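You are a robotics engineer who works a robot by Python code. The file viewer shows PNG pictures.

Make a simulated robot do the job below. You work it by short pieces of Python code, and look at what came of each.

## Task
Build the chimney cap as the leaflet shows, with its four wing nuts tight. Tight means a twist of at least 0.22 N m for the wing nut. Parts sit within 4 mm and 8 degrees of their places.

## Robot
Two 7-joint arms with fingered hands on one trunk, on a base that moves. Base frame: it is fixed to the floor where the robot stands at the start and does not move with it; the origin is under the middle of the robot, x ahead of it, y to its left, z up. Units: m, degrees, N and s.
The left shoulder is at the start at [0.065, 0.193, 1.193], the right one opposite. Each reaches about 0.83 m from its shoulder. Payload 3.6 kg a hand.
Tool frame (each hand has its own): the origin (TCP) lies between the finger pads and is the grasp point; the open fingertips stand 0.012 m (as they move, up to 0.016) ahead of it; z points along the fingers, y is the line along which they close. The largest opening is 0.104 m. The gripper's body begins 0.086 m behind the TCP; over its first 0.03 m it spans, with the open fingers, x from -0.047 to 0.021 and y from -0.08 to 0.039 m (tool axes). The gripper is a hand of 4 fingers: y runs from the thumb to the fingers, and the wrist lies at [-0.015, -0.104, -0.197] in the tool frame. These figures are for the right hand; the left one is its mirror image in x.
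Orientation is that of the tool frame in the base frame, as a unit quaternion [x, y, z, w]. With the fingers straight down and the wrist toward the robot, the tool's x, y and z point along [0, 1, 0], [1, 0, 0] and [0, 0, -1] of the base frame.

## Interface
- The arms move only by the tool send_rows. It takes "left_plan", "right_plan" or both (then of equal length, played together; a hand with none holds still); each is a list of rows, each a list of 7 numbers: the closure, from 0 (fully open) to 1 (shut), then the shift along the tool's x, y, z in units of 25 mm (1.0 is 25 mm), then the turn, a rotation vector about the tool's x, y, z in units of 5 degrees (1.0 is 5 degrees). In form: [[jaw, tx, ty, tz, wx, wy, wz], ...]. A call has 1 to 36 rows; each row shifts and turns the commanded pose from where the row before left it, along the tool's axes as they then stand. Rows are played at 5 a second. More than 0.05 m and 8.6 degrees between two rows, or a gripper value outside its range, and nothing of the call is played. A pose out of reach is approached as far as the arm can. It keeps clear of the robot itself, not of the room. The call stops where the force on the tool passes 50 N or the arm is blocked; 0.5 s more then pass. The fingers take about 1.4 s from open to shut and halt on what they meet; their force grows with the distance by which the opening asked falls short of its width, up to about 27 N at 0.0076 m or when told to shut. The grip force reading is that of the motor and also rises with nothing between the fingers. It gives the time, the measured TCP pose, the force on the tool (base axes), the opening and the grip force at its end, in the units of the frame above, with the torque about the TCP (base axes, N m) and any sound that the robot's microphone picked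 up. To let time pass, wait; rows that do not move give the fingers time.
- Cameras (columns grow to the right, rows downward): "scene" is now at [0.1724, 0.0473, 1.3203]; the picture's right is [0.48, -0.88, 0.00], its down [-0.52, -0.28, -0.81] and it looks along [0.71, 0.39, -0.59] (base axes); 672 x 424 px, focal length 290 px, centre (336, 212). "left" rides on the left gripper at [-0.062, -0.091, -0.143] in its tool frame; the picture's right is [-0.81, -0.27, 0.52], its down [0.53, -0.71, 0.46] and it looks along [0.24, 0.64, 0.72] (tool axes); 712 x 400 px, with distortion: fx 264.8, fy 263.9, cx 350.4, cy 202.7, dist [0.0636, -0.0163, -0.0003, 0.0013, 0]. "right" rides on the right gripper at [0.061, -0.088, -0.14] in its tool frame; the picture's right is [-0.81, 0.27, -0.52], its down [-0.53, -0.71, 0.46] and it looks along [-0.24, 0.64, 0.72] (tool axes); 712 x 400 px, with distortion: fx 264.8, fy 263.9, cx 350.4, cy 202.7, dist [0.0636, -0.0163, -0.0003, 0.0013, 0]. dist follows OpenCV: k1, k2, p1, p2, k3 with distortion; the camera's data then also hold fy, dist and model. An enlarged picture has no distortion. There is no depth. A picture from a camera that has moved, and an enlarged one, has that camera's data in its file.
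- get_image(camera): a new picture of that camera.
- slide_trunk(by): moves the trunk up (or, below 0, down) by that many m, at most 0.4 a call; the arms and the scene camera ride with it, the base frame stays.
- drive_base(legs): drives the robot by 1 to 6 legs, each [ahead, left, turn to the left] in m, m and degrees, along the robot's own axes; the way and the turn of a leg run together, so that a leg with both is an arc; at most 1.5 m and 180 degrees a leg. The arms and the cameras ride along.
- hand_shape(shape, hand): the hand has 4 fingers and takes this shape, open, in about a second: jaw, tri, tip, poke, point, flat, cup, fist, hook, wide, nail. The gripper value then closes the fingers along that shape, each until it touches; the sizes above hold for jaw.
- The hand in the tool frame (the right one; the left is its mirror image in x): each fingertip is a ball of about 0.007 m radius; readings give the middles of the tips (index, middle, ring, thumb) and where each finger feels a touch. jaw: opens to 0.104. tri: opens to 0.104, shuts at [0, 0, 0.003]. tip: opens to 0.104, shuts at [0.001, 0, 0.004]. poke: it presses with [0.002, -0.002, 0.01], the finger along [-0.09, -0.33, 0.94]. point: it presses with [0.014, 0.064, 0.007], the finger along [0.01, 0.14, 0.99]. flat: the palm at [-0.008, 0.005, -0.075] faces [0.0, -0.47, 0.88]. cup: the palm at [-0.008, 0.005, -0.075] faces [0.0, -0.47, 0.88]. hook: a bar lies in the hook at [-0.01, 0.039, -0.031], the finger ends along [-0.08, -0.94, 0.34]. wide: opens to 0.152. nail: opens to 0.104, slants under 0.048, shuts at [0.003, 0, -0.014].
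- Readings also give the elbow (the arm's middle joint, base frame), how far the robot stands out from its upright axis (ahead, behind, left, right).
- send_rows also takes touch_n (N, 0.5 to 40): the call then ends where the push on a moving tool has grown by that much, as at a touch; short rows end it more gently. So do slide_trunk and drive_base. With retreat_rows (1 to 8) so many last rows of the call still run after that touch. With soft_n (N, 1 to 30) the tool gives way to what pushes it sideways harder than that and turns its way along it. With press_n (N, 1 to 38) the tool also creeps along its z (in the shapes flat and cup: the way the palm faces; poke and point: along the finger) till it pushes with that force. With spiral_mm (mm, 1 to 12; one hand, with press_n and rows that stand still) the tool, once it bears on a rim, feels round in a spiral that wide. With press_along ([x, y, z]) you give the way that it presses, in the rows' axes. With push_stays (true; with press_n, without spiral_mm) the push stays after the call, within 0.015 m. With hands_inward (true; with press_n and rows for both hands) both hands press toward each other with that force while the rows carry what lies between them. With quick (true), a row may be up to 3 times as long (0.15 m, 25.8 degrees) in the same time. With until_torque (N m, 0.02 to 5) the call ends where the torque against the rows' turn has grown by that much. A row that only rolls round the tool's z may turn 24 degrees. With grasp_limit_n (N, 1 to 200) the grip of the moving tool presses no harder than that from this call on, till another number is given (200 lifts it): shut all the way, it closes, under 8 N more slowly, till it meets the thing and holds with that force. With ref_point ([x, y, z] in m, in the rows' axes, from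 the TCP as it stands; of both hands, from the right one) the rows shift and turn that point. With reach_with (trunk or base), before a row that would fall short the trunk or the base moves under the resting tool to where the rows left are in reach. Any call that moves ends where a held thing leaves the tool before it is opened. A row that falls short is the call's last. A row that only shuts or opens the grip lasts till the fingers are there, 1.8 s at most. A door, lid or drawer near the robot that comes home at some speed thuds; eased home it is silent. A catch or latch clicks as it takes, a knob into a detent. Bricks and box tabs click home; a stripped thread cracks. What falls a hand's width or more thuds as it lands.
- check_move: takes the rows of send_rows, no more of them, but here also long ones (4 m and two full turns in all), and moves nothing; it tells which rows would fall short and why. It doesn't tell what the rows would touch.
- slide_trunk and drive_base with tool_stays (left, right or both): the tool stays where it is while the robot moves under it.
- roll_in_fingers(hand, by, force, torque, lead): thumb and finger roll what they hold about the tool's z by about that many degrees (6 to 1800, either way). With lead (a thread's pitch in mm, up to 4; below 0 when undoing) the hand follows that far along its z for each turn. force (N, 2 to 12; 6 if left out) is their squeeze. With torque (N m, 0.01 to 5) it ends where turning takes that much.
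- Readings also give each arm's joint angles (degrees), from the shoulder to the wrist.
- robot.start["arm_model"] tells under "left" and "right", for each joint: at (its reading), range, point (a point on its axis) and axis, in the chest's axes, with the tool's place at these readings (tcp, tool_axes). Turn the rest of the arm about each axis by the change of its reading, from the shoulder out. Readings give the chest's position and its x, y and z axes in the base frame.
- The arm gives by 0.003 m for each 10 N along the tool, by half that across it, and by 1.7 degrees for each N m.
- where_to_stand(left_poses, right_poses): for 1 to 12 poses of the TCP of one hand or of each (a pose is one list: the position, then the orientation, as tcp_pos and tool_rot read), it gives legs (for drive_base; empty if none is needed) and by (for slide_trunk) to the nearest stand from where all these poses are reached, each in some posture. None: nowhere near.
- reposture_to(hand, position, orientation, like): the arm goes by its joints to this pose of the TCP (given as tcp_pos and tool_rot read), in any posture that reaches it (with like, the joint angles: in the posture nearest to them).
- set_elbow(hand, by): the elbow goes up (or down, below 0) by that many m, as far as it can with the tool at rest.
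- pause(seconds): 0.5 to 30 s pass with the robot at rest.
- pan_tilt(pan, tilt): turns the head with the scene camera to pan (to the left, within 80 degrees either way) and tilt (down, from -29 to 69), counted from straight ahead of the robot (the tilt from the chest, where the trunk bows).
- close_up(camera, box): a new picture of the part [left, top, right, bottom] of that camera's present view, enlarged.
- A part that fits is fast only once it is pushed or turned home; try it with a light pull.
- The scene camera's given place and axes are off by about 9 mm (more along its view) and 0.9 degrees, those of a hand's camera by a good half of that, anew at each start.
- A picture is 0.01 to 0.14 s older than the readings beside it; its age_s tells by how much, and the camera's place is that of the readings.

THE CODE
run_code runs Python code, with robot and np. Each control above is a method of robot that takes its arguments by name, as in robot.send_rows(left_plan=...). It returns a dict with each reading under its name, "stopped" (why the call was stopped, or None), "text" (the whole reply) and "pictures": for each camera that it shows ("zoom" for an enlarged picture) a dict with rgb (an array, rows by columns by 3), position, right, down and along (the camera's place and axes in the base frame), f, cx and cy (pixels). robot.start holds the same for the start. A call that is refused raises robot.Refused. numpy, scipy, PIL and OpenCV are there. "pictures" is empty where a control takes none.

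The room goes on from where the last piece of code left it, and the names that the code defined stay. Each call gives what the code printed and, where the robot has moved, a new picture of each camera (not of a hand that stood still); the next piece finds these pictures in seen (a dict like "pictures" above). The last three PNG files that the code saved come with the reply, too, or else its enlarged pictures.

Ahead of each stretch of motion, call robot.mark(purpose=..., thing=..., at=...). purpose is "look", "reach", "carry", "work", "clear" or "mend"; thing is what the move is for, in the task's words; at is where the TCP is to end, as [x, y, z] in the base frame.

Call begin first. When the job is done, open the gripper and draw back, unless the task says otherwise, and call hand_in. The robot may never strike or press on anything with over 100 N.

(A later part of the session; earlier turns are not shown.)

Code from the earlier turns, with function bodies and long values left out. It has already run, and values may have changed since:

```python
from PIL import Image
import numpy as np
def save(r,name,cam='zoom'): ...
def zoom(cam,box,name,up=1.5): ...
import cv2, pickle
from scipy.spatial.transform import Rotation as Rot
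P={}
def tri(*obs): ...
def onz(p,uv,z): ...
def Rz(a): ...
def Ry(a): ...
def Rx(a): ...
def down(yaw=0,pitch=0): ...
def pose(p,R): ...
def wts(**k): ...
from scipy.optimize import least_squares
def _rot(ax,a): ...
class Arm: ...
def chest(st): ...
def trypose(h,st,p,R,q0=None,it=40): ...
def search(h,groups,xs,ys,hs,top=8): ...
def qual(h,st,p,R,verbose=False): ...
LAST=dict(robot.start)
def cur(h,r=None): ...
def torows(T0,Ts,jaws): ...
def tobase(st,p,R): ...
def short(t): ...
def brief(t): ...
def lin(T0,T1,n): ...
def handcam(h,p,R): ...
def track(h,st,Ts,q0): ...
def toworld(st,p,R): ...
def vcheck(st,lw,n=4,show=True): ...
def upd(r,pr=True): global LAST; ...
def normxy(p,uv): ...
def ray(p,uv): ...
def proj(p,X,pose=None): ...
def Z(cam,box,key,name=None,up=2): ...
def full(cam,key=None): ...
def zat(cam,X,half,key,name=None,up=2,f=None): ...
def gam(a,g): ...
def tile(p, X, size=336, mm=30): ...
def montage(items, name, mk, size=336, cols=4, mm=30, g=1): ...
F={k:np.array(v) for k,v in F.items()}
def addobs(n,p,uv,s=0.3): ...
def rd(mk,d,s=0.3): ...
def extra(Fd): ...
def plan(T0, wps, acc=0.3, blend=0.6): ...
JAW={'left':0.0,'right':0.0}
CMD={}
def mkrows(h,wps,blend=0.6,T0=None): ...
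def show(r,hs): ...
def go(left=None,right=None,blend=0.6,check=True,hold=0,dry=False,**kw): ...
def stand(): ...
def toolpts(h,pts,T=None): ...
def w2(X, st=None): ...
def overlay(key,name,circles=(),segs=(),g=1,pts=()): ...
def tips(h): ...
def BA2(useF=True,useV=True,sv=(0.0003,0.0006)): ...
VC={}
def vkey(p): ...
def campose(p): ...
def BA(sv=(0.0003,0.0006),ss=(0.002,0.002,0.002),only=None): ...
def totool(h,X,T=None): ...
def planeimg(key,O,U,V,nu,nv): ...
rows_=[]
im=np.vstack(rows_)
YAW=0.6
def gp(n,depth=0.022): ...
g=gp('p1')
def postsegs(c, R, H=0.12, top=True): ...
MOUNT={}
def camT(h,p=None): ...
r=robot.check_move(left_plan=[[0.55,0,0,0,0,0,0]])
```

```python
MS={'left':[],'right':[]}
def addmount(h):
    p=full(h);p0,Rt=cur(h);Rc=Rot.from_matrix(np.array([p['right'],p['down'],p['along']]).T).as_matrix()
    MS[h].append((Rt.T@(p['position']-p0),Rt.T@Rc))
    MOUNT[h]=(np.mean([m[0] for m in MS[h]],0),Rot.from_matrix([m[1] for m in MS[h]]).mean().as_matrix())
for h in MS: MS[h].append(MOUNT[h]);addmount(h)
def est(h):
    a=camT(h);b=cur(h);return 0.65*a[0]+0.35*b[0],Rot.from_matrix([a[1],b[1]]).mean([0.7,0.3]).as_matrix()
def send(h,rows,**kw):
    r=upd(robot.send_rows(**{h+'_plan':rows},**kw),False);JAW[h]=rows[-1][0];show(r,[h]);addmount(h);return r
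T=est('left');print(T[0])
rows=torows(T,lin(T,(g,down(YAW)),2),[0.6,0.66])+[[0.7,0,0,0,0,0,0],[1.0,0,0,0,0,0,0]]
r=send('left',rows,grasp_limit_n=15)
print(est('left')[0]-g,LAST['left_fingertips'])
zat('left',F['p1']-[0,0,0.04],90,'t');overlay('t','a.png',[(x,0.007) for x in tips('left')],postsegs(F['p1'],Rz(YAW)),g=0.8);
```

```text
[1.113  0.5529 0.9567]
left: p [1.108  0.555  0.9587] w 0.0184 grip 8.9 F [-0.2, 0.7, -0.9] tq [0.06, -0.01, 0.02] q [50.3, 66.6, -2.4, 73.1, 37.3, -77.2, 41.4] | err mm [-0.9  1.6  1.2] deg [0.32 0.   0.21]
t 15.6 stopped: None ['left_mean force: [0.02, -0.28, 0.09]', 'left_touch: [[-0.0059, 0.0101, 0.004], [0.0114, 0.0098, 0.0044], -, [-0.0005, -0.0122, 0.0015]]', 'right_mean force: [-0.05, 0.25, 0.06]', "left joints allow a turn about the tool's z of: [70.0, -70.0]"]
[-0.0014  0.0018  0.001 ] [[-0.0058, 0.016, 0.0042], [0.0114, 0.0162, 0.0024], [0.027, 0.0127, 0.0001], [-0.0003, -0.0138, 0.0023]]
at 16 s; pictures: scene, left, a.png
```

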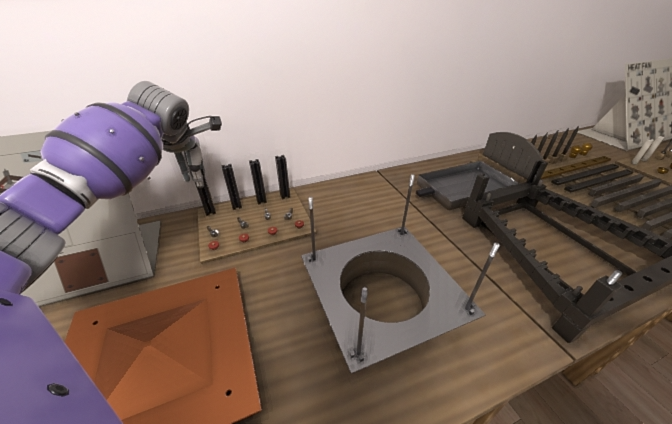

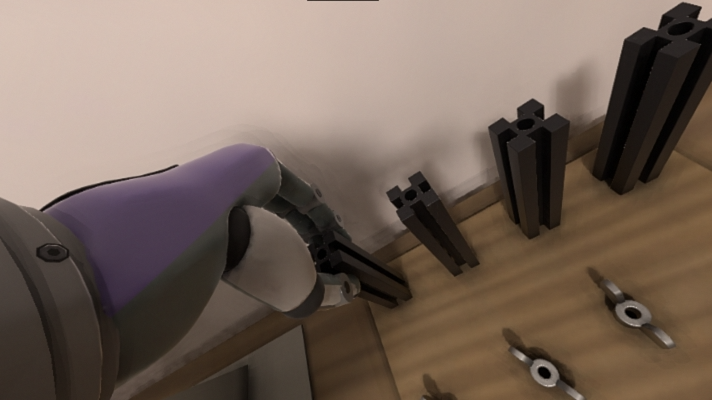

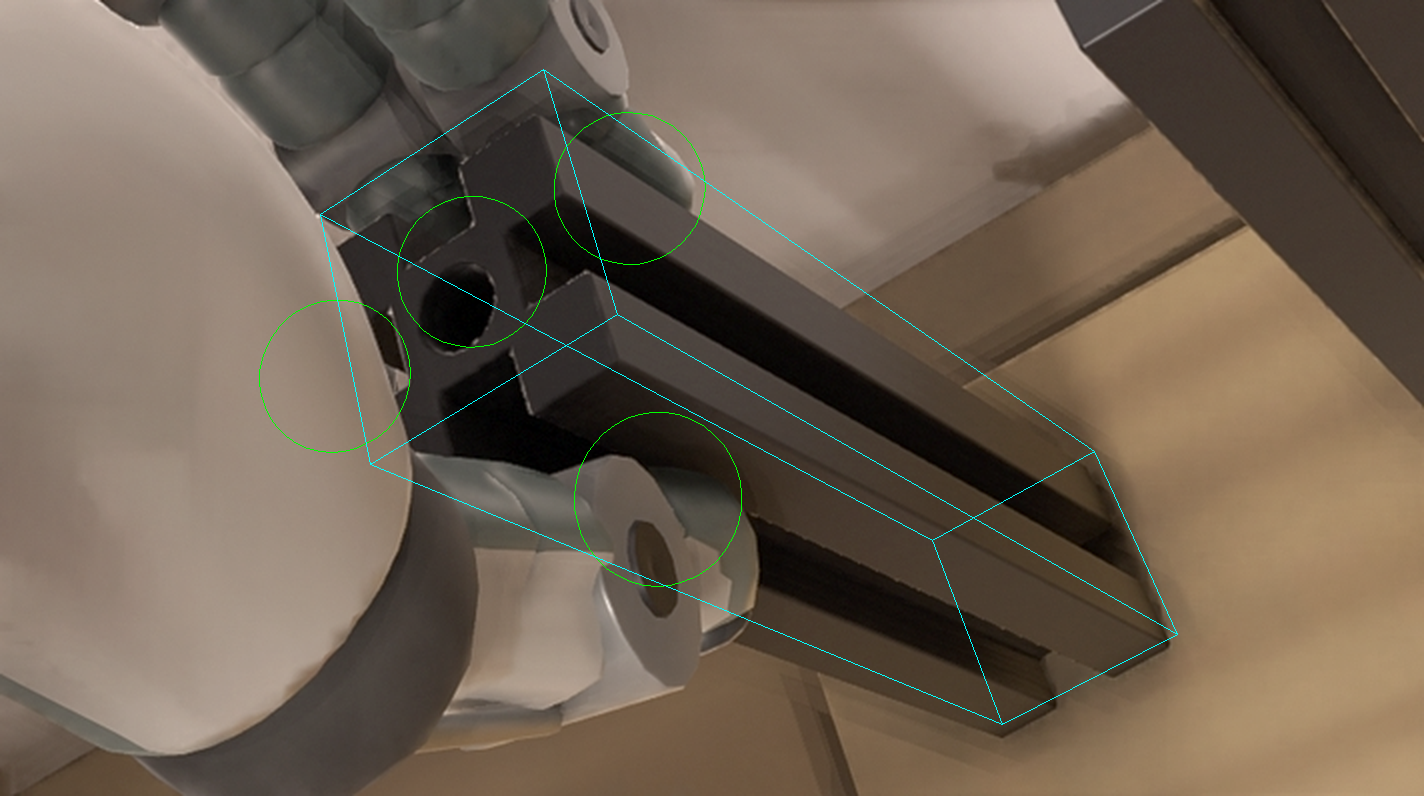

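```python
def cmdpose(h):
    # commanded pose, from the fingertips that check_move reports for rows that stand still (dithered)
    import re,ast
    T=est(h);ft=np.array(LAST[h+'_fingertips']);acc=[]
    for d in (0,0.25,0.5,0.75):
        t=robot.check_move(**{h+'_plan':[[JAW[h],d*0.04,d*0.04,d*0.04,0,0,0]]})['text']
        l=[x for x in t.split('\n') if x.startswith(h+' fingertips')][0];X=np.array(ast.literal_eval(l.split(': ',1)[1]))
        acc.append((X-(ft+d*0.001)@T[1].T).mean(0))
    return np.mean(acc,0)
print('cmd',cmdpose('left'),'est',est('left')[0])
def mkrows(h,wps,blend=0.6,T0=None):
    if T0 is None: T0=(cmdpose(h),CR.get(h,est(h)[1]))
    Ts,u=plan(T0,wps,blend=blend);js=[JAW[h]]
    for w in wps: js.append(w[3] if len(w)>3 and w[3] is not None else js[-1])
    jw=np.interp(u,np.arange(len(js)),js);jw[-1]=js[-1]
    return torows(T0,Ts,jw),Ts
CR={}
p0=est('left')[0]
hv=np.r_[F['Ctip'][:2],1.17]
robot.mark(purpose='carry',thing='first post',at=[*F['Ctip'][:2].tolist(),1.012])
r=go(left=[(p0+[0,0,0.035],down(YAW),0.35),((1.02,0.47,1.15),down(YAW-15),0.7),(hv+[0.02,0.03,0.005],down(YAW-85),0.75),(hv,down(YAW-90),0.3)],hold=1)
addmount('left');print('cmd',cmdpose('left')-hv,'est',est('left')[0]-hv)
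```

```text
cmd [1.1068 0.5541 0.9578] est [1.1075 0.5552 0.9584]
left: p [0.8086 0.183  1.1742] w 0.0154 grip 15.0 F [-0.1, -0.2, -1.2] tq [0.0, 0.05, 0.02] q [105.3, 29.7, -29.3, 74.8, 62.1, -100.7, -5.7] | err mm [0.5 1.3 4.2] deg [-0.23  0.11 -0.14]
t 21.1 stopped: None ['left_touch: [[-0.0047, 0.0117, 0.0044], [0.0113, 0.0101, 0.0039], -, [-0.0001, -0.0094, 0.0024]]', "left joints allow a turn about the tool's z of: [50.0, -130.0]"]
cmd [-0.0007  0.0018  0.0025] est [0.0006 0.0004 0.0037]
at 21 s; pictures: scene, left
```

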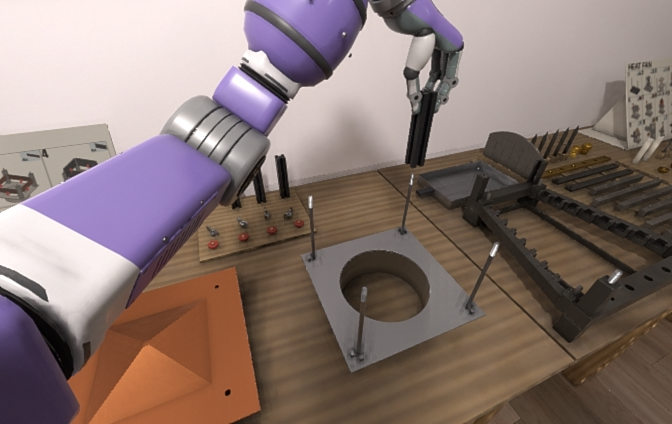

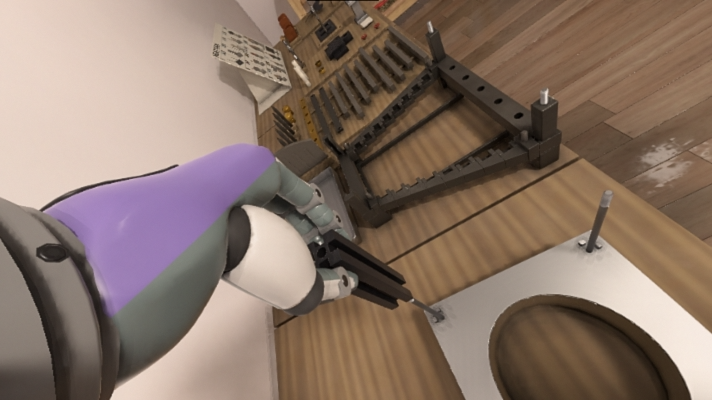

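```python
from scipy.ndimage import map_coordinates
def edgefit(model,x0,keys,sig,wmm=(3,2,1,0.6),mask=None,verbose=True):
    # model(x,campos)->list of (P0,P1,inner point or None,polarity); polarity +1: darker on the inner side
    x=np.array(x0,float);V=[]
    for k in keys:
        p=dict(P[k]);p['up']=1;V.append((p,campose(p),cv2.GaussianBlur(p['rgb'].astype(np.float32),(0,0),1.0)))
    for w in wmm:
        data=[]
        for vi,(p,ps,img) in enumerate(V):
            H,W=img.shape[:2];xs=x.copy()
            for si,(A,B,I,pol) in enumerate(model(x,ps[0],xs)):
                L=np.linalg.norm(B-A);n=max(2,int(L/0.004))
                for t in (np.arange(n)+0.5)/n*0.8+0.1:
                    X=A+t*(B-A)
                    if mask and mask(X,p): continue
                    u=proj(p,X,ps);e=proj(p,X+(B-A)/L*1e-3,ps)-u
                    sc=p['f']/((X-ps[0])@ps[1][:,2])*1e-3
                    if np.linalg.norm(e)<0.15*sc or not(4<u[0]<W-4 and 4<u[1]<H-4): continue
                    e/=np.linalg.norm(e);nn=np.array([-e[1],e[0]])
                    if I is not None and (proj(p,I+t*(B-A),ps)-u)@nn>0: nn=-nn
                    ww=max(w*sc,2.5);s=np.arange(-ww-1,ww+1.01,0.5)
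                    g=u+s[:,None,None]*nn+np.arange(-2,3)[None,:,None]*e
                    pr=np.stack([map_coordinates(img[...,c],[g[...,1],g[...,0]],order=1,mode='nearest').mean(1) for c in range(3)],-1)
                    d=np.gradient(pr,axis=0)*2;m=np.linalg.norm(d,axis=1)/1.73
                    if pol: m=m*(np.sign(d.sum(1))==pol)
                    sco=m*np.exp(-0.5*(s/ww)**2);i=int(np.argmax(sco[1:-1]))+1
                    if m[i]<2.0 or m[i]<m[i-1]*0.9 or m[i]<m[i+1]*0.9: continue
                    den=m[i-1]-2*m[i]+m[i+1];off=np.clip(0.5*(m[i-1]-m[i+1])/den,-1,1)*0.5 if den<0 else 0
                    data.append((vi,si,t,u+nn*(s[i]+off),nn,sc,min(1,m[i]/8)))
        def res(y):
            ms=[model(y,v[1][0],xs) for v in V];out=np.zeros(len(data))
            for vi,v in enumerate(V):
                idx=[i for i,d in enumerate(data) if d[0]==vi]
                if not idx: continue
                X=np.array([ms[vi][data[i][1]][0]*(1-data[i][2])+ms[vi][data[i][1]][1]*data[i][2] for i in idx]);U=proj(v[0],X,v[1])
                out[idx]=[(U[j]-data[i][3])@data[i][4]/data[i][5]*data[i][6] for j,i in enumerate(idx)]
            return np.r_[out/0.2,(y-x0)/sig]
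        s=least_squares(res,x,loss='cauchy',f_scale=max(1.0,w/0.2/3),x_scale=np.array(sig)/5,max_nfev=15);x=s.x
    r=s.fun[:len(data)]*0.2
    if verbose: print('fit:',[(k,sum(d[0]==i for d in data),round(float(np.median(np.abs([q for q,d in zip(r,data) if d[0]==i] or [9]))),2)) for i,k in enumerate(keys)])
    return x
def boxedges(c,R,half,cam,c0,R0_,sil_only=False,pol=1,cut=None):
    # box centre c, axes R; visibility decided at the pose (c0,R0_)
    v=R0_.T@(cam-c0);out=[]
    for a in range(3):
        b,d=[i for i in range(3) if i!=a]
        for sb in (-1,1):
            for sd in (-1,1):
                fb=sb*v[b]>half[b];fd=sd*v[d]>half[d]
                if not(fb or fd) or (sil_only and fb and fd): continue
                for t0,t1 in (cut or {}).get(a,[(-1,1)]):
                    q=np.zeros(3);q[b]=sb*half[b];q[d]=sd*half[d];A=q.copy();B=q.copy();A[a]=t0*half[a];B[a]=t1*half[a];I=np.zeros(3);I[a]=A[a]
                    sil=fb!=fd
                    out.append((c+R@A,c+R@B,c+R@I if sil else None,pol if sil else 0))
    return out
def posefun(c0,R00):
    return lambda x:(c0+x[:3],Rot.from_rotvec(x[3:6]).as_matrix()@R00)
PH=0.12
def fitpost(c0,R00,keys,sig=(0.004,)*3+(0.05,)*3,wmm=(4,2.5,1.2,0.6),h='left'):
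    pf=posefun(c0,R00);tp=tips(h)
    def model(x,cam,xs):
        return boxedges(*pf(x),np.array([0.0119,0.0119,PH/2]),cam,*pf(xs),sil_only=True,cut={0:[(-1,-0.3),(0.3,1)],1:[(-1,-0.3),(0.3,1)]})
    def mask(X,p):
        o=campose(p)[0];v=(X-o)/np.linalg.norm(X-o)
        return min(np.linalg.norm(np.cross(t-o,v)) for t in tp)<0.012
    x=edgefit(model,np.zeros(6),keys,np.array(sig),wmm,mask);return pf(x)
def rodfit(k,keys,z0=0.95,z1=1.035):
    c=F[k+'tip']
    def model(x,cam,xs):
        a=c+[x[0],x[1],0];v=cam-a;n=np.array([-v[1],v[0],0]);n/=np.linalg.norm(n)
        return [(np.r_[a[:2],z0]+s*n*x[2],np.r_[a[:2],z1]+s*n*x[2],np.r_[a[:2],z0],0) for s in (-1,1)]
    x=edgefit(model,np.array([0,0,0.003]),keys,np.array([0.002,0.002,0.0003]),(1.5,1,0.6));return c+[x[0],x[1],0],x[2]
def multi(keys,name,segs=(),pts=(),circles=(),g=0.8,W=1424):
    ims=[overlay({**P[k],'up':1},None,circles,segs,g,pts) for k in keys];n=len(ims);im=Image.new('RGB',(1424,424*((n+1)//2)))
    for i,a in enumerate(ims): im.paste(a,((i%2)*712,(i//2)*424))
    im.save(name)
def zfit(cam,Xs,key,margin=1.25,minh=56):
    f=full(cam);u=proj(f,np.array(Xs));c=(u.min(0)+u.max(0))/2;e=(u.max(0)-u.min(0))/2*margin;H,W=f['rgb'].shape[:2]
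    half=min(max(e[0],e[1]*W/H,minh),W/2);hy=half*H/W;cx=np.clip(c[0],half,W-half);cy=np.clip(c[1],hy,H-hy)
    return Z(cam,[cx-half,cy-hy,cx+half,cy+hy],key)
PIN=(np.array([0,0,0.037]),np.diag([1,-1,-1.]))   # post centre and axes in the tool frame
def seepost(k,cams=('left','scene','right')):
    global PIN
    T=est('left');c0=w2(T[0]+T[1]@PIN[0]);R00=T[1]@PIN[1];tip=F[k+'tip']
    for c in cams: zfit(c,[c0+[0,0,0.06],c0-[0,0,0.06],tip,tip-[0,0,0.02]],'v'+c)
    keys=['v'+c for c in cams]
    c,R=fitpost(c0,R00,keys);bot=c-R[:,2]*PH/2
    print('bottom - tip (mm)',((bot-tip)*1000).round(1),'tilt rotvec',np.degrees(np.cross([0,0,1],R[:,2])).round(2),'yaw',(np.degrees(np.arctan2(R[1,0],R[0,0]))-YAW+45)%90-45)
    PIN=(T[1].T@(c-w2(T[0])),T[1].T@R);print('in hand',PIN[0],np.degrees(Rot.from_matrix(PIN[1]@np.diag([1,-1,-1.])).as_rotvec()))
    for c_ in cams[:1]: zat(c_,(bot+tip)/2,35,'vz')
    multi(keys+['vz'],'a.png',postsegs(c+R[:,2]*PH/2,R),[tip,bot]);return c,R
c,R=seepost('C')
for cams in (['vleft'],['vleft','vscene'],['vscene','vright']):
    c2,R2=fitpost(c,R,cams,wmm=(1.2,0.6));print(cams,((c2-R2[:,2]*PH/2-F['Ctip'])*1000).round(1))
montage([('Ctip',c_) for c_ in ('left','scene','right')]+[('Btip','left'),('Bcor','left'),('Ccor','left'),('Btip','scene'),('Btip','right')],'b.png','m1',mm=30)
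```

```text
fit: [('vleft', 23, 0.05), ('vscene', 59, 0.46), ('vright', 60, 0.03)]
bottom - tip (mm) [-1.6  2.7 19.6] tilt rotvec [-0.52  0.6   0.  ] yaw 0.5990172524470339
in hand [-0.0015 -0.003   0.0387] [-0.2005 -0.5226 -0.6741]
fit: [('vleft', 23, 0.0)]
['vleft'] [-0.7  1.  20.3]
fit: [('vleft', 24, 0.01), ('vscene', 57, 0.02)]
['vleft', 'vscene'] [-0.9  2.  19.5]
fit: [('vscene', 60, 0.47), ('vright', 61, 0.02)]
['vscene', 'vright'] [-1.3  2.7 19.7]
at 21 s; pictures: a.png, b.png
```

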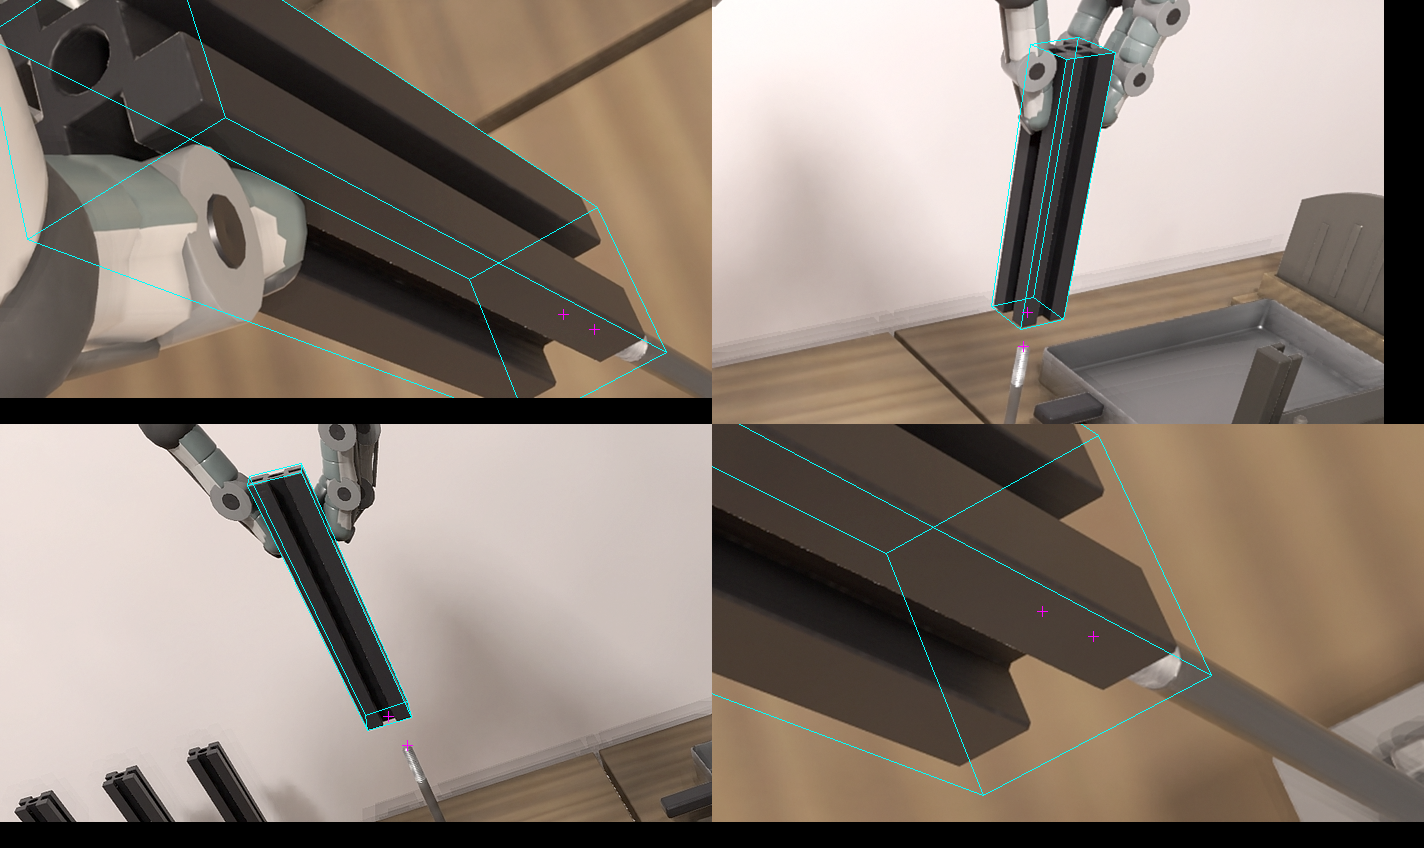

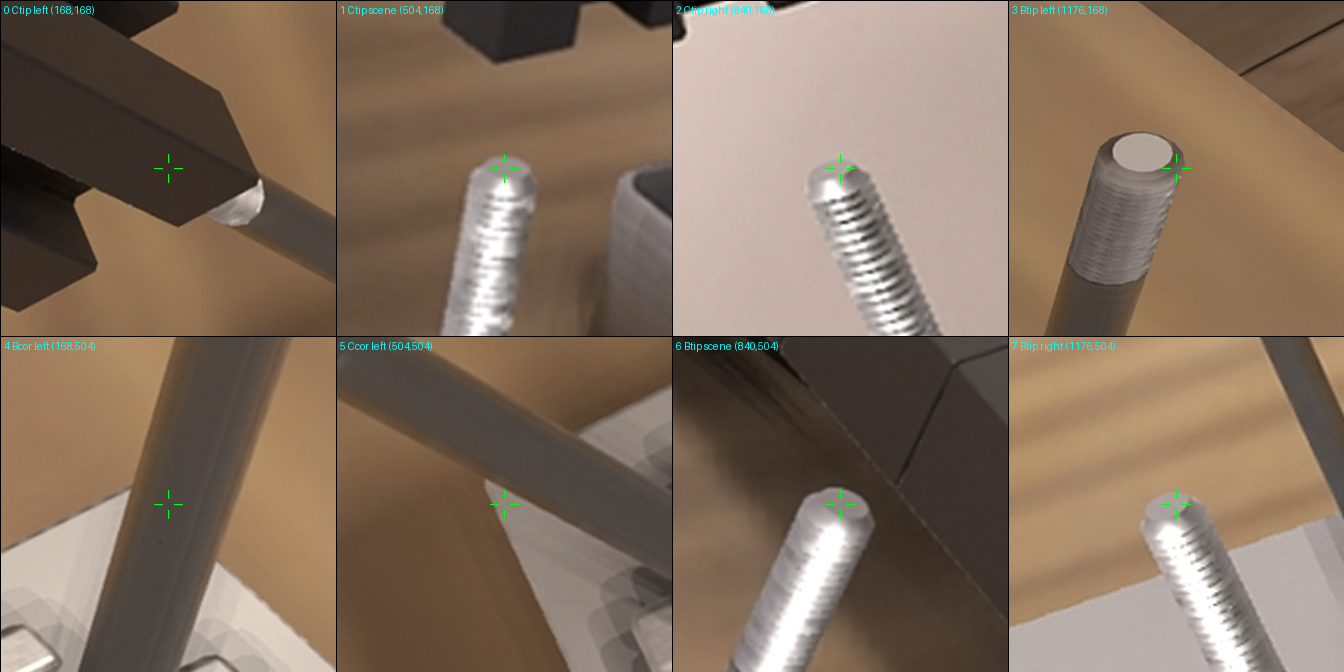

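```python
rd('m1',{1:(505,166),2:(837,168),3:(1142,152),5:(484,482),6:(840,503),7:(1173,503)})
c,R=fitpost(c,R,['vscene','vright'],wmm=(1.2,0.6))
cs=sorted([c+R@np.array([a*0.012,b*0.012,-0.06]) for a in (-1,1) for b in (-1,1)],key=lambda X:(round(X[0],2),X[1]))
cs=np.array(cs);m=cs.mean(0)
for X in cs: F['t1b'+('F' if X[0]>m[0] else 'N')+('L' if X[1]>m[1] else 'R')]=X
F['t1bore']=c+R[:,2]*0.06;F['t1tNL']=F['t1bNL']+R[:,2]*0.12
montage([('t1bNL','left'),('t1bNR','left'),('t1bFL','left'),('t1bore','left'),('t1bNL','scene'),('t1bNR','scene'),('t1bFL','scene'),('t1bore','scene'),('t1bNL','right'),('t1bNR','right'),('t1bFR','right'),('t1bore','right')],'b.png','m1',mm=30,g=0.7)
```

```text
fit: [('vscene', 60, 0.47), ('vright', 61, 0.02)]
at 21 s; pictures: b.png
```

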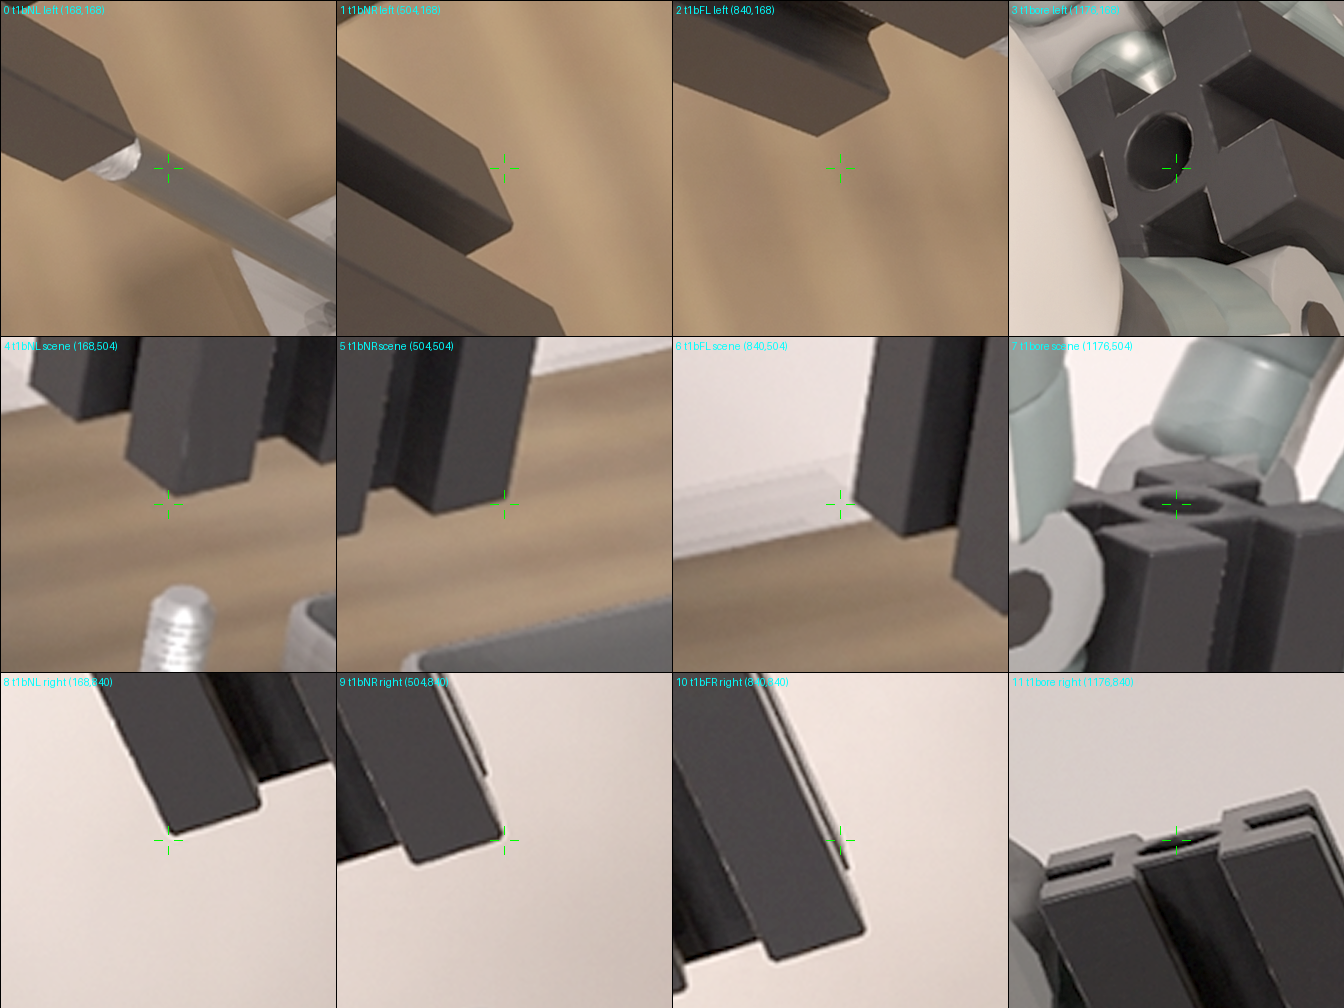

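```python
rd('m1',{0:(137,138),1:(480,148),2:(817,136),3:(1159,150),4:(176,497),5:(507,500),6:(852,500),7:(1181,503),8:(171,836),9:(503,837),10:(850,868),11:(1182,841)},0.25)
BA(only=['Atip','Btip','Ctip','Dtip','Acor','p2','p3','p4','t1bNL','t1bNR','t1bFL','t1bFR','t1bore'])
print(np.linalg.norm(F['t1bNL']-F['t1bNR']),np.linalg.norm(F['t1bNL']-F['t1bFL']),F['t1bore'][2]-F['t1bNL'][2])
for k,v in VC.items(): print(k[0],np.array(k[1:]),(v[:3]*1000).round(1),np.degrees(v[3:]).round(2))
```

```text
scene [ 5.6 -1.3  9.5] [ 0.51  0.32 -0.06]; left [ 5.4 -7.2 -4.7] [ 0.05  0.04 -0.05]; right [  4.3  -1.3 -16.4] [-0.21  0.4  -0.1 ]; stand 0 [-1.5 -1.9] 0.07; cost 45.9 rms 0.14
  Acor [0.5951 0.388  0.9142] [0.4 0.5 0.8]
  Atip [0.6152 0.3686 1.0559] [0.4 0.5 0.8]
  Btip [0.6177 0.1781 1.0559] [0.5 0.6 0.8]
  Ctip [0.8082 0.1804 1.056 ] [0.6 0.6 0.8]
  Dtip [0.8059 0.3709 1.0559] [0.5 0.5 0.8]
  p2 [1.1099 0.4889 0.9797] [0.9 0.6 1. ]
  p3 [1.1106 0.4237 0.9798] [0.9 0.6 1.1]
  p4 [1.1111 0.3587 0.9802] [0.8 0.6 0.9]
  t1bFL [0.8185 0.1943 1.0755] [0.7 0.6 0.9]
  t1bFR [0.8185 0.1711 1.0733] [46.9  3.4 17. ]
  t1bNL [0.795  0.1938 1.0759] [0.7 0.6 0.8]
  t1bNR [0.7954 0.1704 1.076 ] [0.7 0.6 0.8]
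  t1bore [0.8084 0.1835 1.1955] [0.7 0.6 0.9]
0.023407484859733978 0.023572410882396682 0.1195979499977351
left [0.3273 0.3713 1.3458] [-0.1  0.   0.2] [-0.02 -0.01  0.  ]
left [0.788  0.5214 1.3455] [-0.  -0.7  0. ] [ 0.05 -0.   -0.02]
left [0.9899 0.4911 1.1752] [-0.1  0.1 -0. ] [-0.   -0.01  0.  ]
right [0.2671 0.0539 1.2618] [-0.2  0.3 -0.1] [-0.02 -0.03 -0.02]
right [0.2847 0.1331 1.2592] [ 0.2 -0.7  0.2] [0.03 0.06 0.01]
right [0.4899 0.3947 1.2622] [-0.1  0.5 -0.1] [-0.03 -0.03  0.  ]
scene [0.1724 0.0473 1.3203] [ 0.2  0.  -0. ] [-0.    0.03  0.  ]
scene [0.4345 0.4804 1.3198] [-0.1 -0.   0.1] [ 0.01 -0.02  0.01]
scene [0.4351 0.4796 1.3172] [-0.1 -0.1 -0.1] [-0.   -0.01 -0.  ]
left [0.7453 0.2737 1.3166] [ 0.3  0.4 -0.3] [-0.03  0.02  0.01]
right [0.2859 0.1336 1.259 ] [ 0.1 -0.1 -0. ] [0.02 0.01 0.01]
scene [0.4351 0.4798 1.3178] [-0.  0.  0.] [-0.01 -0.   -0.01]
at 21 s; pictures: none, as the robot has not moved
```

```python
PH=0.1197;PW=0.01175
def fitpost(c0,R00,keys,k=None,sig=(0.004,)*3+(0.05,)*3,wmm=(4,2.5,1.2,0.6),h='left',rodz=(0.97,1.033)):
    pf=posefun(c0,R00);tp=tips(h);cams=[campose(P[q])[0] for q in keys]
    def model(x,cam,xs):
        i=int(np.argmin([np.linalg.norm(cam-q) for q in cams]));v=cam-c0;n=np.array([-v[1],v[0],0]);n/=np.linalg.norm(n);up=np.cross(v,n);up/=np.linalg.norm(up)
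        sh=n*x[6+2*i]+up*x[7+2*i];c,R=pf(x)
        E=boxedges(c+sh,R,np.array([PW,PW,PH/2]),cam,*pf(xs),sil_only=True,cut={0:[(-1,-0.3),(0.3,1)],1:[(-1,-0.3),(0.3,1)]})
        if k:
            a=F[k+'tip']+sh;z0,z1=rodz
            E+=[(np.r_[a[:2],z0]+s*n*0.003,np.r_[a[:2],z1]+s*n*0.003,np.r_[a[:2],z0],0) for s in (-1,1)]
        return E
    def mask(X,p):
        o=campose(p)[0];v=(X-o)/np.linalg.norm(X-o)
        return min(np.linalg.norm(np.cross(t-o,v)) for t in tp)<0.012
    x=edgefit(model,np.zeros(6+2*len(keys)),keys,np.r_[sig,[0.0008,0.0006]*len(keys)],wmm,mask);print('view shifts',(x[6:]*1000).round(1));return pf(x)
def seepost(k,cams=('left','scene','right'),wmm=(4,2.5,1.2,0.6)):
    global PIN
    T=est('left');c0=w2(T[0]+T[1]@PIN[0]);R00=T[1]@PIN[1];tip=F[k+'tip']
    for c in cams: zfit(c,[c0+[0,0,0.06],c0-[0,0,0.06],tip,tip-[0,0,0.07]],'v'+c,margin=1.1)
    keys=['v'+c for c in cams]
    c,R=fitpost(c0,R00,keys,k,wmm=wmm);bot=c-R[:,2]*PH/2
    print('bottom - tip (mm)',((bot-tip)*1000).round(1),'tilt rotvec',np.degrees(np.cross([0,0,1],R[:,2])).round(2),'yaw',round((np.degrees(np.arctan2(R[1,0],R[0,0]))-YAW+45)%90-45,2))
    PIN=(T[1].T@(c-w2(T[0])),T[1].T@R);print('in hand',PIN[0],np.degrees(Rot.from_matrix(PIN[1]@np.diag([1,-1,-1.])).as_rotvec()))
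    zat('scene',(bot+tip)/2,35,'vz')
    multi(keys+['vz'],'a.png',postsegs(c+R[:,2]*PH/2,R,PH),[tip,bot]);return c,R
def post_target(k,zbot,yaw):
    # tool pose that stands the held post upright over rod k
    Rp=down(YAW+yaw)@np.diag([1,-1,-1.]);Rt=Rp@PIN[1].T;c=np.r_[F[k+'tip'][:2],zbot+PH/2];return c-Rt@PIN[0],Rt
def rel(h,Ts,jaw=None,hold=0,**kw):
    j=JAW[h] if jaw is None else jaw
    rows=torows(est(h),Ts,j);rows+=[[rows[-1][0],0,0,0,0,0,0] for _ in range(hold)];CMD[h]=Ts[-1];return send(h,rows,**kw)
c,R=seepost('C',wmm=(2,1.2,0.6))
T1=post_target('C',F['Ctip'][2]+0.010,-90);T2=post_target('C',F['Ctip'][2]+0.004,-90)
r=rel('left',lin(est('left'),T1,2)+lin(T1,T2,2),hold=1)
c,R=seepost('C',wmm=(2,1.2,0.6))
```

```text
fit: [('vleft', 73, 0.06), ('vscene', 86, 0.09), ('vright', 89, 0.04)]
view shifts [ 0.2 -0.2  0.   0.2 -0.4  0.2]
bottom - tip (mm) [-0.7  1.9 19.4] tilt rotvec [-0.6   0.59  0.  ] yaw -0.12
in hand [-0.0005 -0.0009  0.0385] [-0.2902 -0.5104  0.0448]
left: p [0.8073 0.1811 1.1563] w 0.0154 grip 15.6 F [-1.5, -0.5, -1.7] tq [-0.01, -0.01, -0.02] q [103.1, 30.1, -29.8, 76.7, 61.3, -99.7, -5.4] | err mm [-1.1  1.9 -2. ] deg [-0.06 -0.18 -0.07]
t 22.3 stopped: None ['left_touch: [[-0.0054, 0.0105, 0.0039], [0.0105, 0.0102, 0.0041], -, [-0.0003, -0.0102, 0.0015]]', "left joints allow a turn about the tool's z of: [50.0, -130.0]"]
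fit: [('vleft', 74, 0.07), ('vscene', 84, 0.08), ('vright', 86, 0.05)]
view shifts [-0.2 -0.7  0.3  0.1 -0.5 -0.4]
bottom - tip (mm) [-0.4  0.4  3.8] tilt rotvec [-0.17 -0.22  0.  ] yaw 0.03
in hand [-0.0003  0.0001  0.0374] [-0.3641 -0.4972 -0.07  ]
at 22 s; pictures: scene, left, a.png
```

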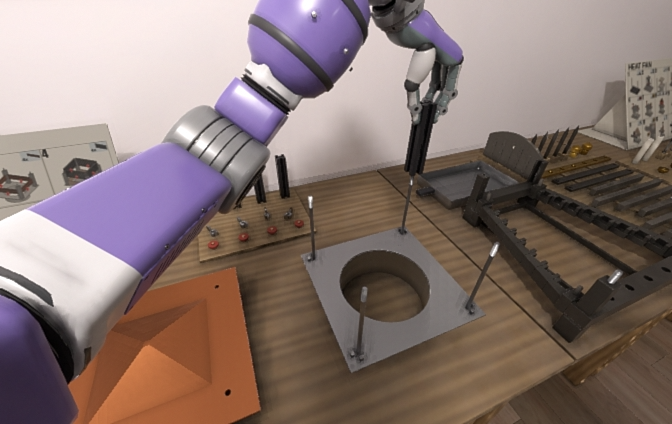

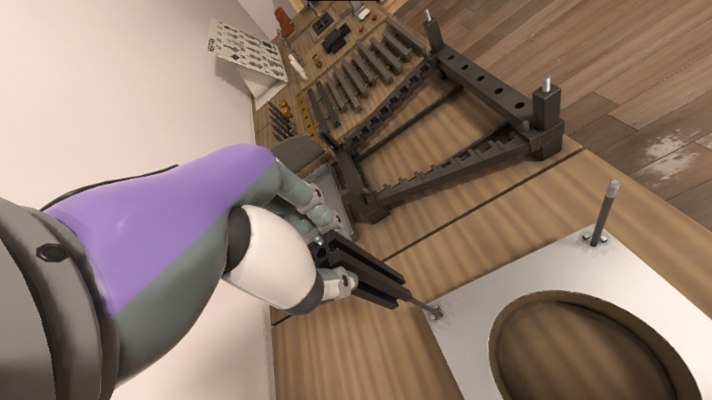

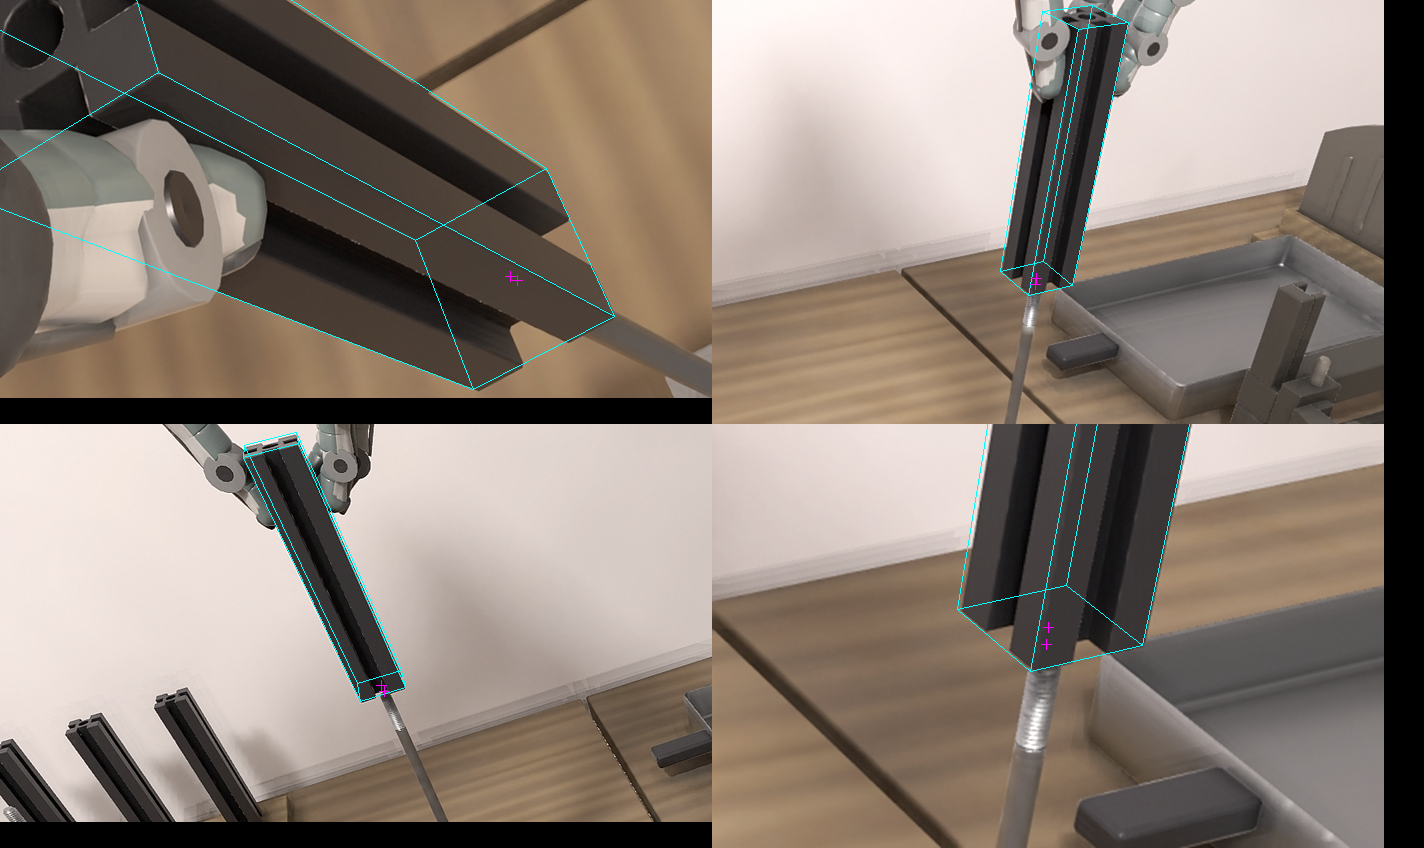

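```python
def vert(h,dz,step=0.005,dxy=(0,0),jaw=None,hold=0,**kw):
    T=est(h);n=max(1,int(np.ceil(abs(dz)/step)));T1=(T[0]+[dxy[0],dxy[1],dz],T[1])
    Ts=[(T[0]+[dxy[0],dxy[1],dz*(i+1)/n],T[1]) for i in range(n)]
    rows=torows(T,Ts,JAW[h] if jaw is None else jaw);rows+=[[rows[-1][0],0,0,0,0,0,0] for _ in range(hold)];CMD[h]=T1;return send(h,rows,**kw)
ZP=F['Acor'][2]
bot=c-R[:,2]*PH/2
robot.mark(purpose='carry',thing='first post',at=[*F['Ctip'][:2].tolist(),1.011])
r=vert('left',ZP-0.002-bot[2],dxy=(F['Ctip']-bot)[:2]*0.7,touch_n=4)
T=est('left');print('post bottom z',(T[0]+T[1]@PIN[0])[2]-PH/2,ZP)
zat('scene',np.r_[F['Ctip'][:2],0.93],40,'t','a.png');zat('right',np.r_[F['Ctip'][:2],0.98],70,'t','b.png');
```

```text
left: p [0.808  0.1809 1.133 ] w 0.0147 grip 15.1 F [-0.8, 0.0, 0.3] tq [-0.02, -0.01, 0.02] q [99.5, 30.9, -29.6, 78.7, 60.8, -97.7, -5.5] | err mm [  0.3   0.3 123.6] deg [-0.08  0.03  0.01]
t 24.3 stopped: stopped in row 7 (left hand): the force on the tool changed by as much as was asked; the commanded pose now lies on the row's line, as far along as the tool got ['left_touch: [[-0.0054, 0.0101, 0.0037], [0.0111, 0.0104, 0.004], -, [0.0002, -0.0103, 0.0022]]', "left joints allow a turn about the tool's z of: [50.0, -140.0]", "stopped in row 7 (left hand): the force on the tool changed by as much as was asked; the commanded pose now lies on the row's line, as far along as the tool got"]
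post bottom z 1.0359655754350048 0.9141772864185078
at 24 s; pictures: scene, left, a.png, b.png
```

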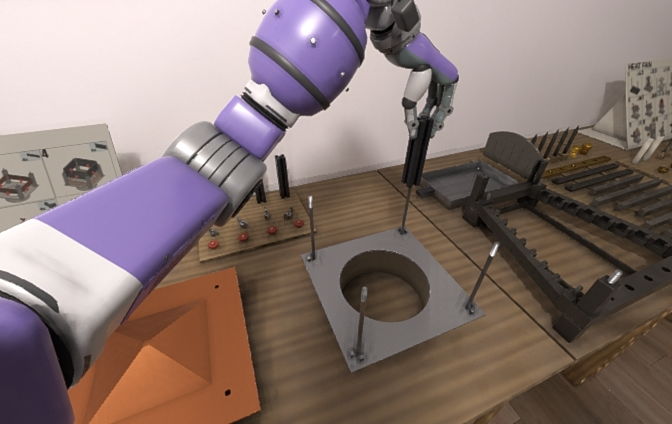

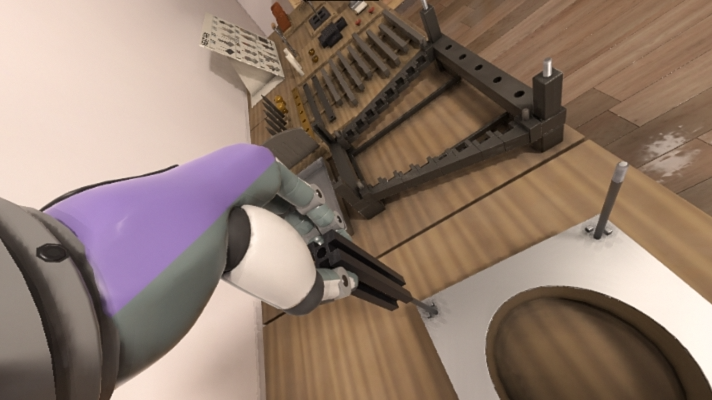

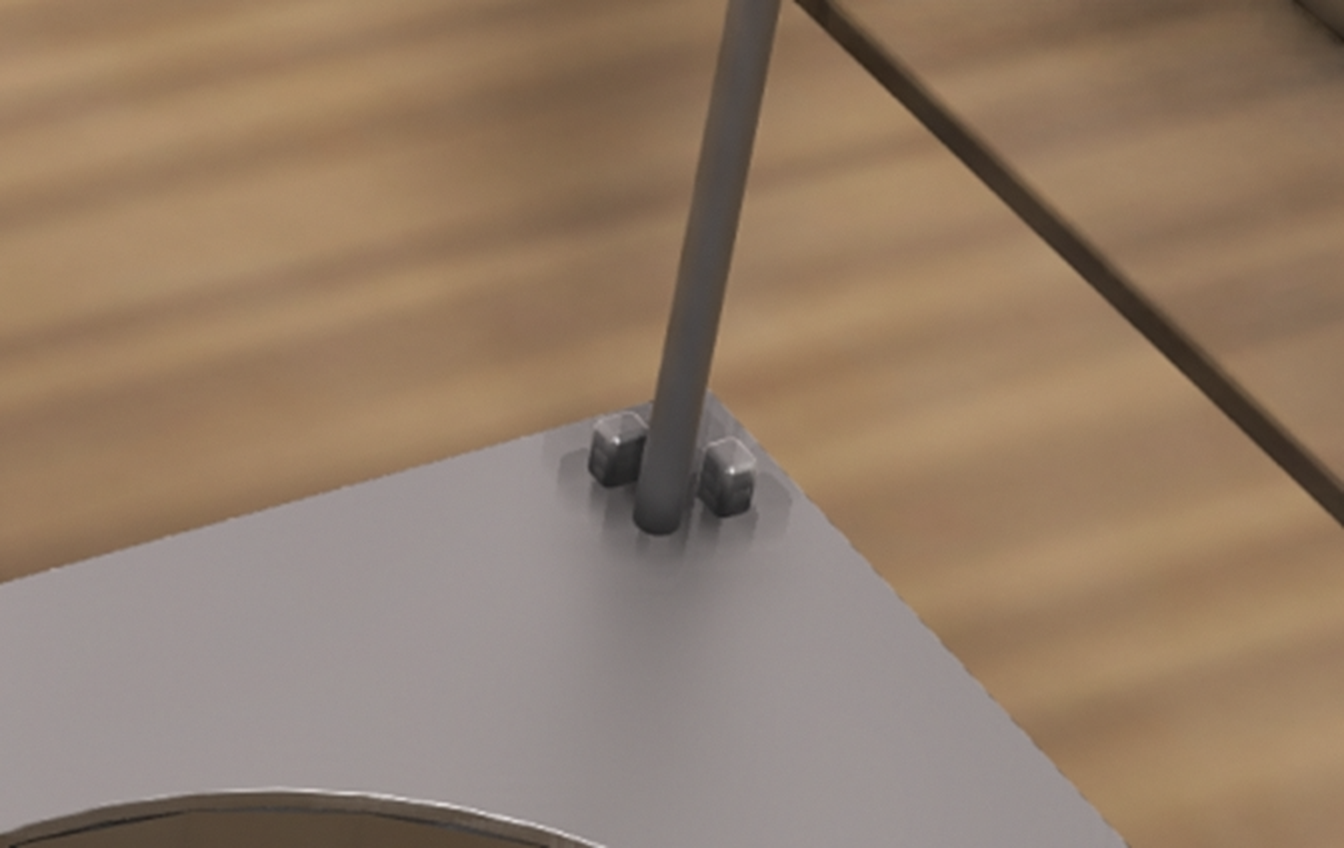

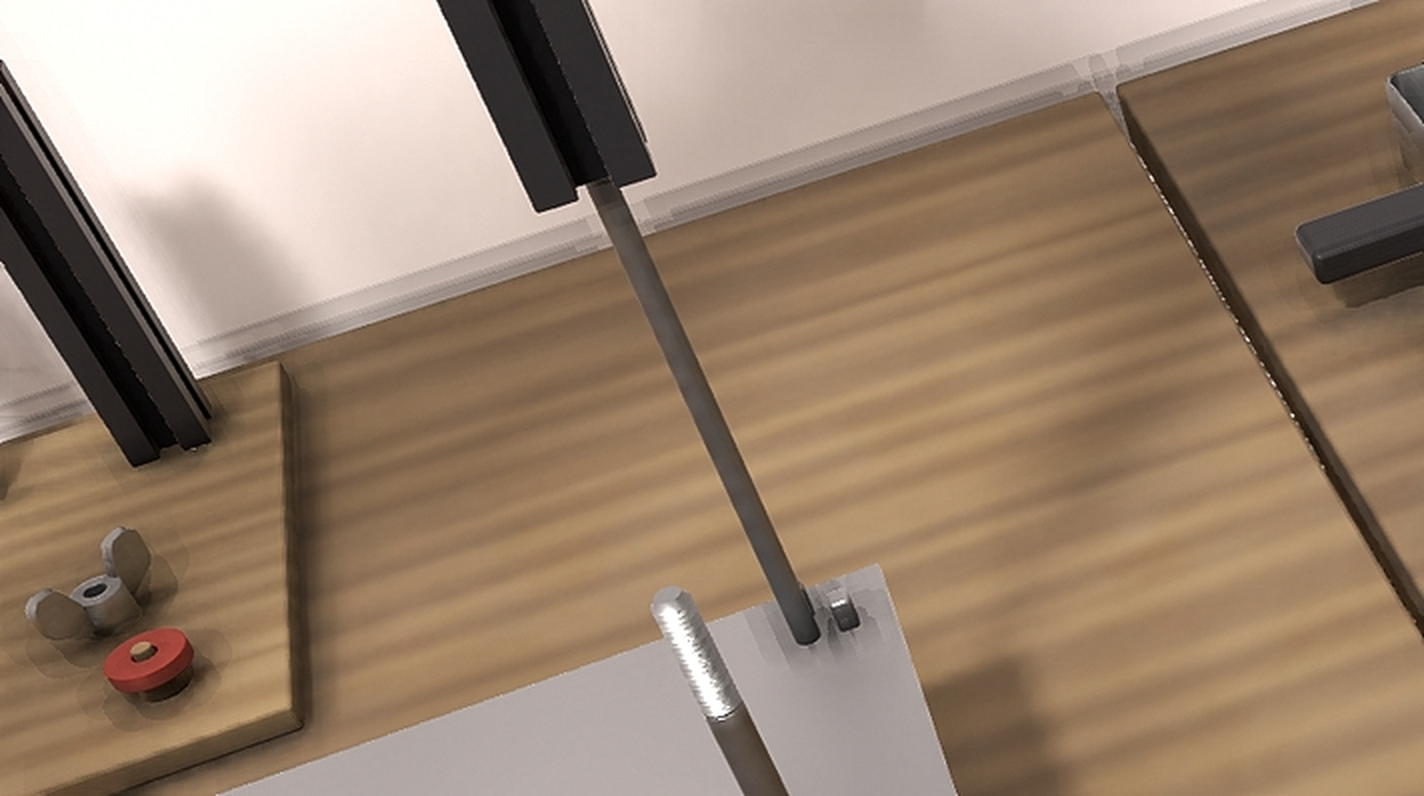

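```python
import functools
_fp=fitpost
def fitpost(c0,R00,keys,k=None,**kw):
    zb=(c0-R00[:,2]*PH/2)[2]
    if k and zb<0.975: k=None
    kw.setdefault('rodz',(min(0.97,zb-0.07) if zb-0.07>0.925 else 0.925,min(1.033,zb-0.025)))
    return _fp(c0,R00,keys,k,**kw)
c,R=seepost('C',wmm=(3,2,1.2,0.6));print(r['text'])
```

```text
fit: [('vleft', 60, 0.05), ('vscene', 74, 0.05), ('vright', 78, 0.03)]
view shifts [-0.1 -1.1  0.1 -0.5 -0.8 -0.9]
bottom - tip (mm) [  0.6   1.  -19.8] tilt rotvec [ 0.35 -0.38  0.  ] yaw -0.15
in hand [ 0.     -0.0002  0.0371] [ 0.2066 -0.2724  0.085 ]
clock: 24.3
left_tcp_pos: [0.808, 0.1809, 1.133]
left_tool_rot: [1.0, 0.005, 0.006, -0.001]
left_ft_force: [-0.8, 0.0, 0.3]
left_torque: [-0.02, -0.01, 0.02]
left_width: 0.0147
left_finger_force: 15.1
left_shape: jaw
left_fingertips: [[-0.0059, 0.0161, 0.0036], [0.0111, 0.0142, 0.0041], [0.0275, 0.011, -0.0001], [0.0004, -0.0135, 0.0019]]
left_touch: [[-0.0054, 0.0101, 0.0037], [0.0111, 0.0104, 0.004], -, [0.0002, -0.0103, 0.0022]]
left_joint angles: [99.5, 30.9, -29.6, 78.7, 60.8, -97.7, -5.5]
left_elbow: [0.7663, 0.4953, 1.1389]
right_tcp_pos: [0.3908, 0.113, 1.1194]
right_tool_rot: [0.835, 0.415, 0.336, -0.134]
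right_ft_force: [0.3, -0.4, 0.2]
right_torque: [-0.02, -0.03, 0.02]
right_width: 0.1038
right_finger_force: 0.0
right_shape: jaw
right_fingertips: [[0.0061, 0.0575, 0.0032], [-0.0112, 0.059, 0.0041], [-0.0283, 0.059, 0.0002], [0.0003, -0.0589, 0.0022]]
right_joint angles: [97.2, 80.7, -58.7, 116.9, -62.9, 51.3, -154.5]
right_elbow: [-0.0401, 0.1935, 1.1832]
left joints allow a turn about the tool's z of: [50.0, -140.0]
trunk travel left (down, up): [-0.426, 0.111]
robot x, y, heading: [0.2933, 0.5869, -56.4]
stands out: [0.68, 0.26, 0.415, 0.565]
chest position: [0.3218, 0.5474, 1.2023]
chest axes: [[0.4993, -0.7479, -0.4375], [0.8317, 0.5552, 0.0], [0.2429, -0.3639, 0.8992]]
head pan, tilt: [35.1, 37.9]
stopped in row 7 (left hand): the force on the tool changed by as much as was asked; the commanded pose now lies on the row's line, as far along as the tool got
at 24 s; pictures: a.png
```

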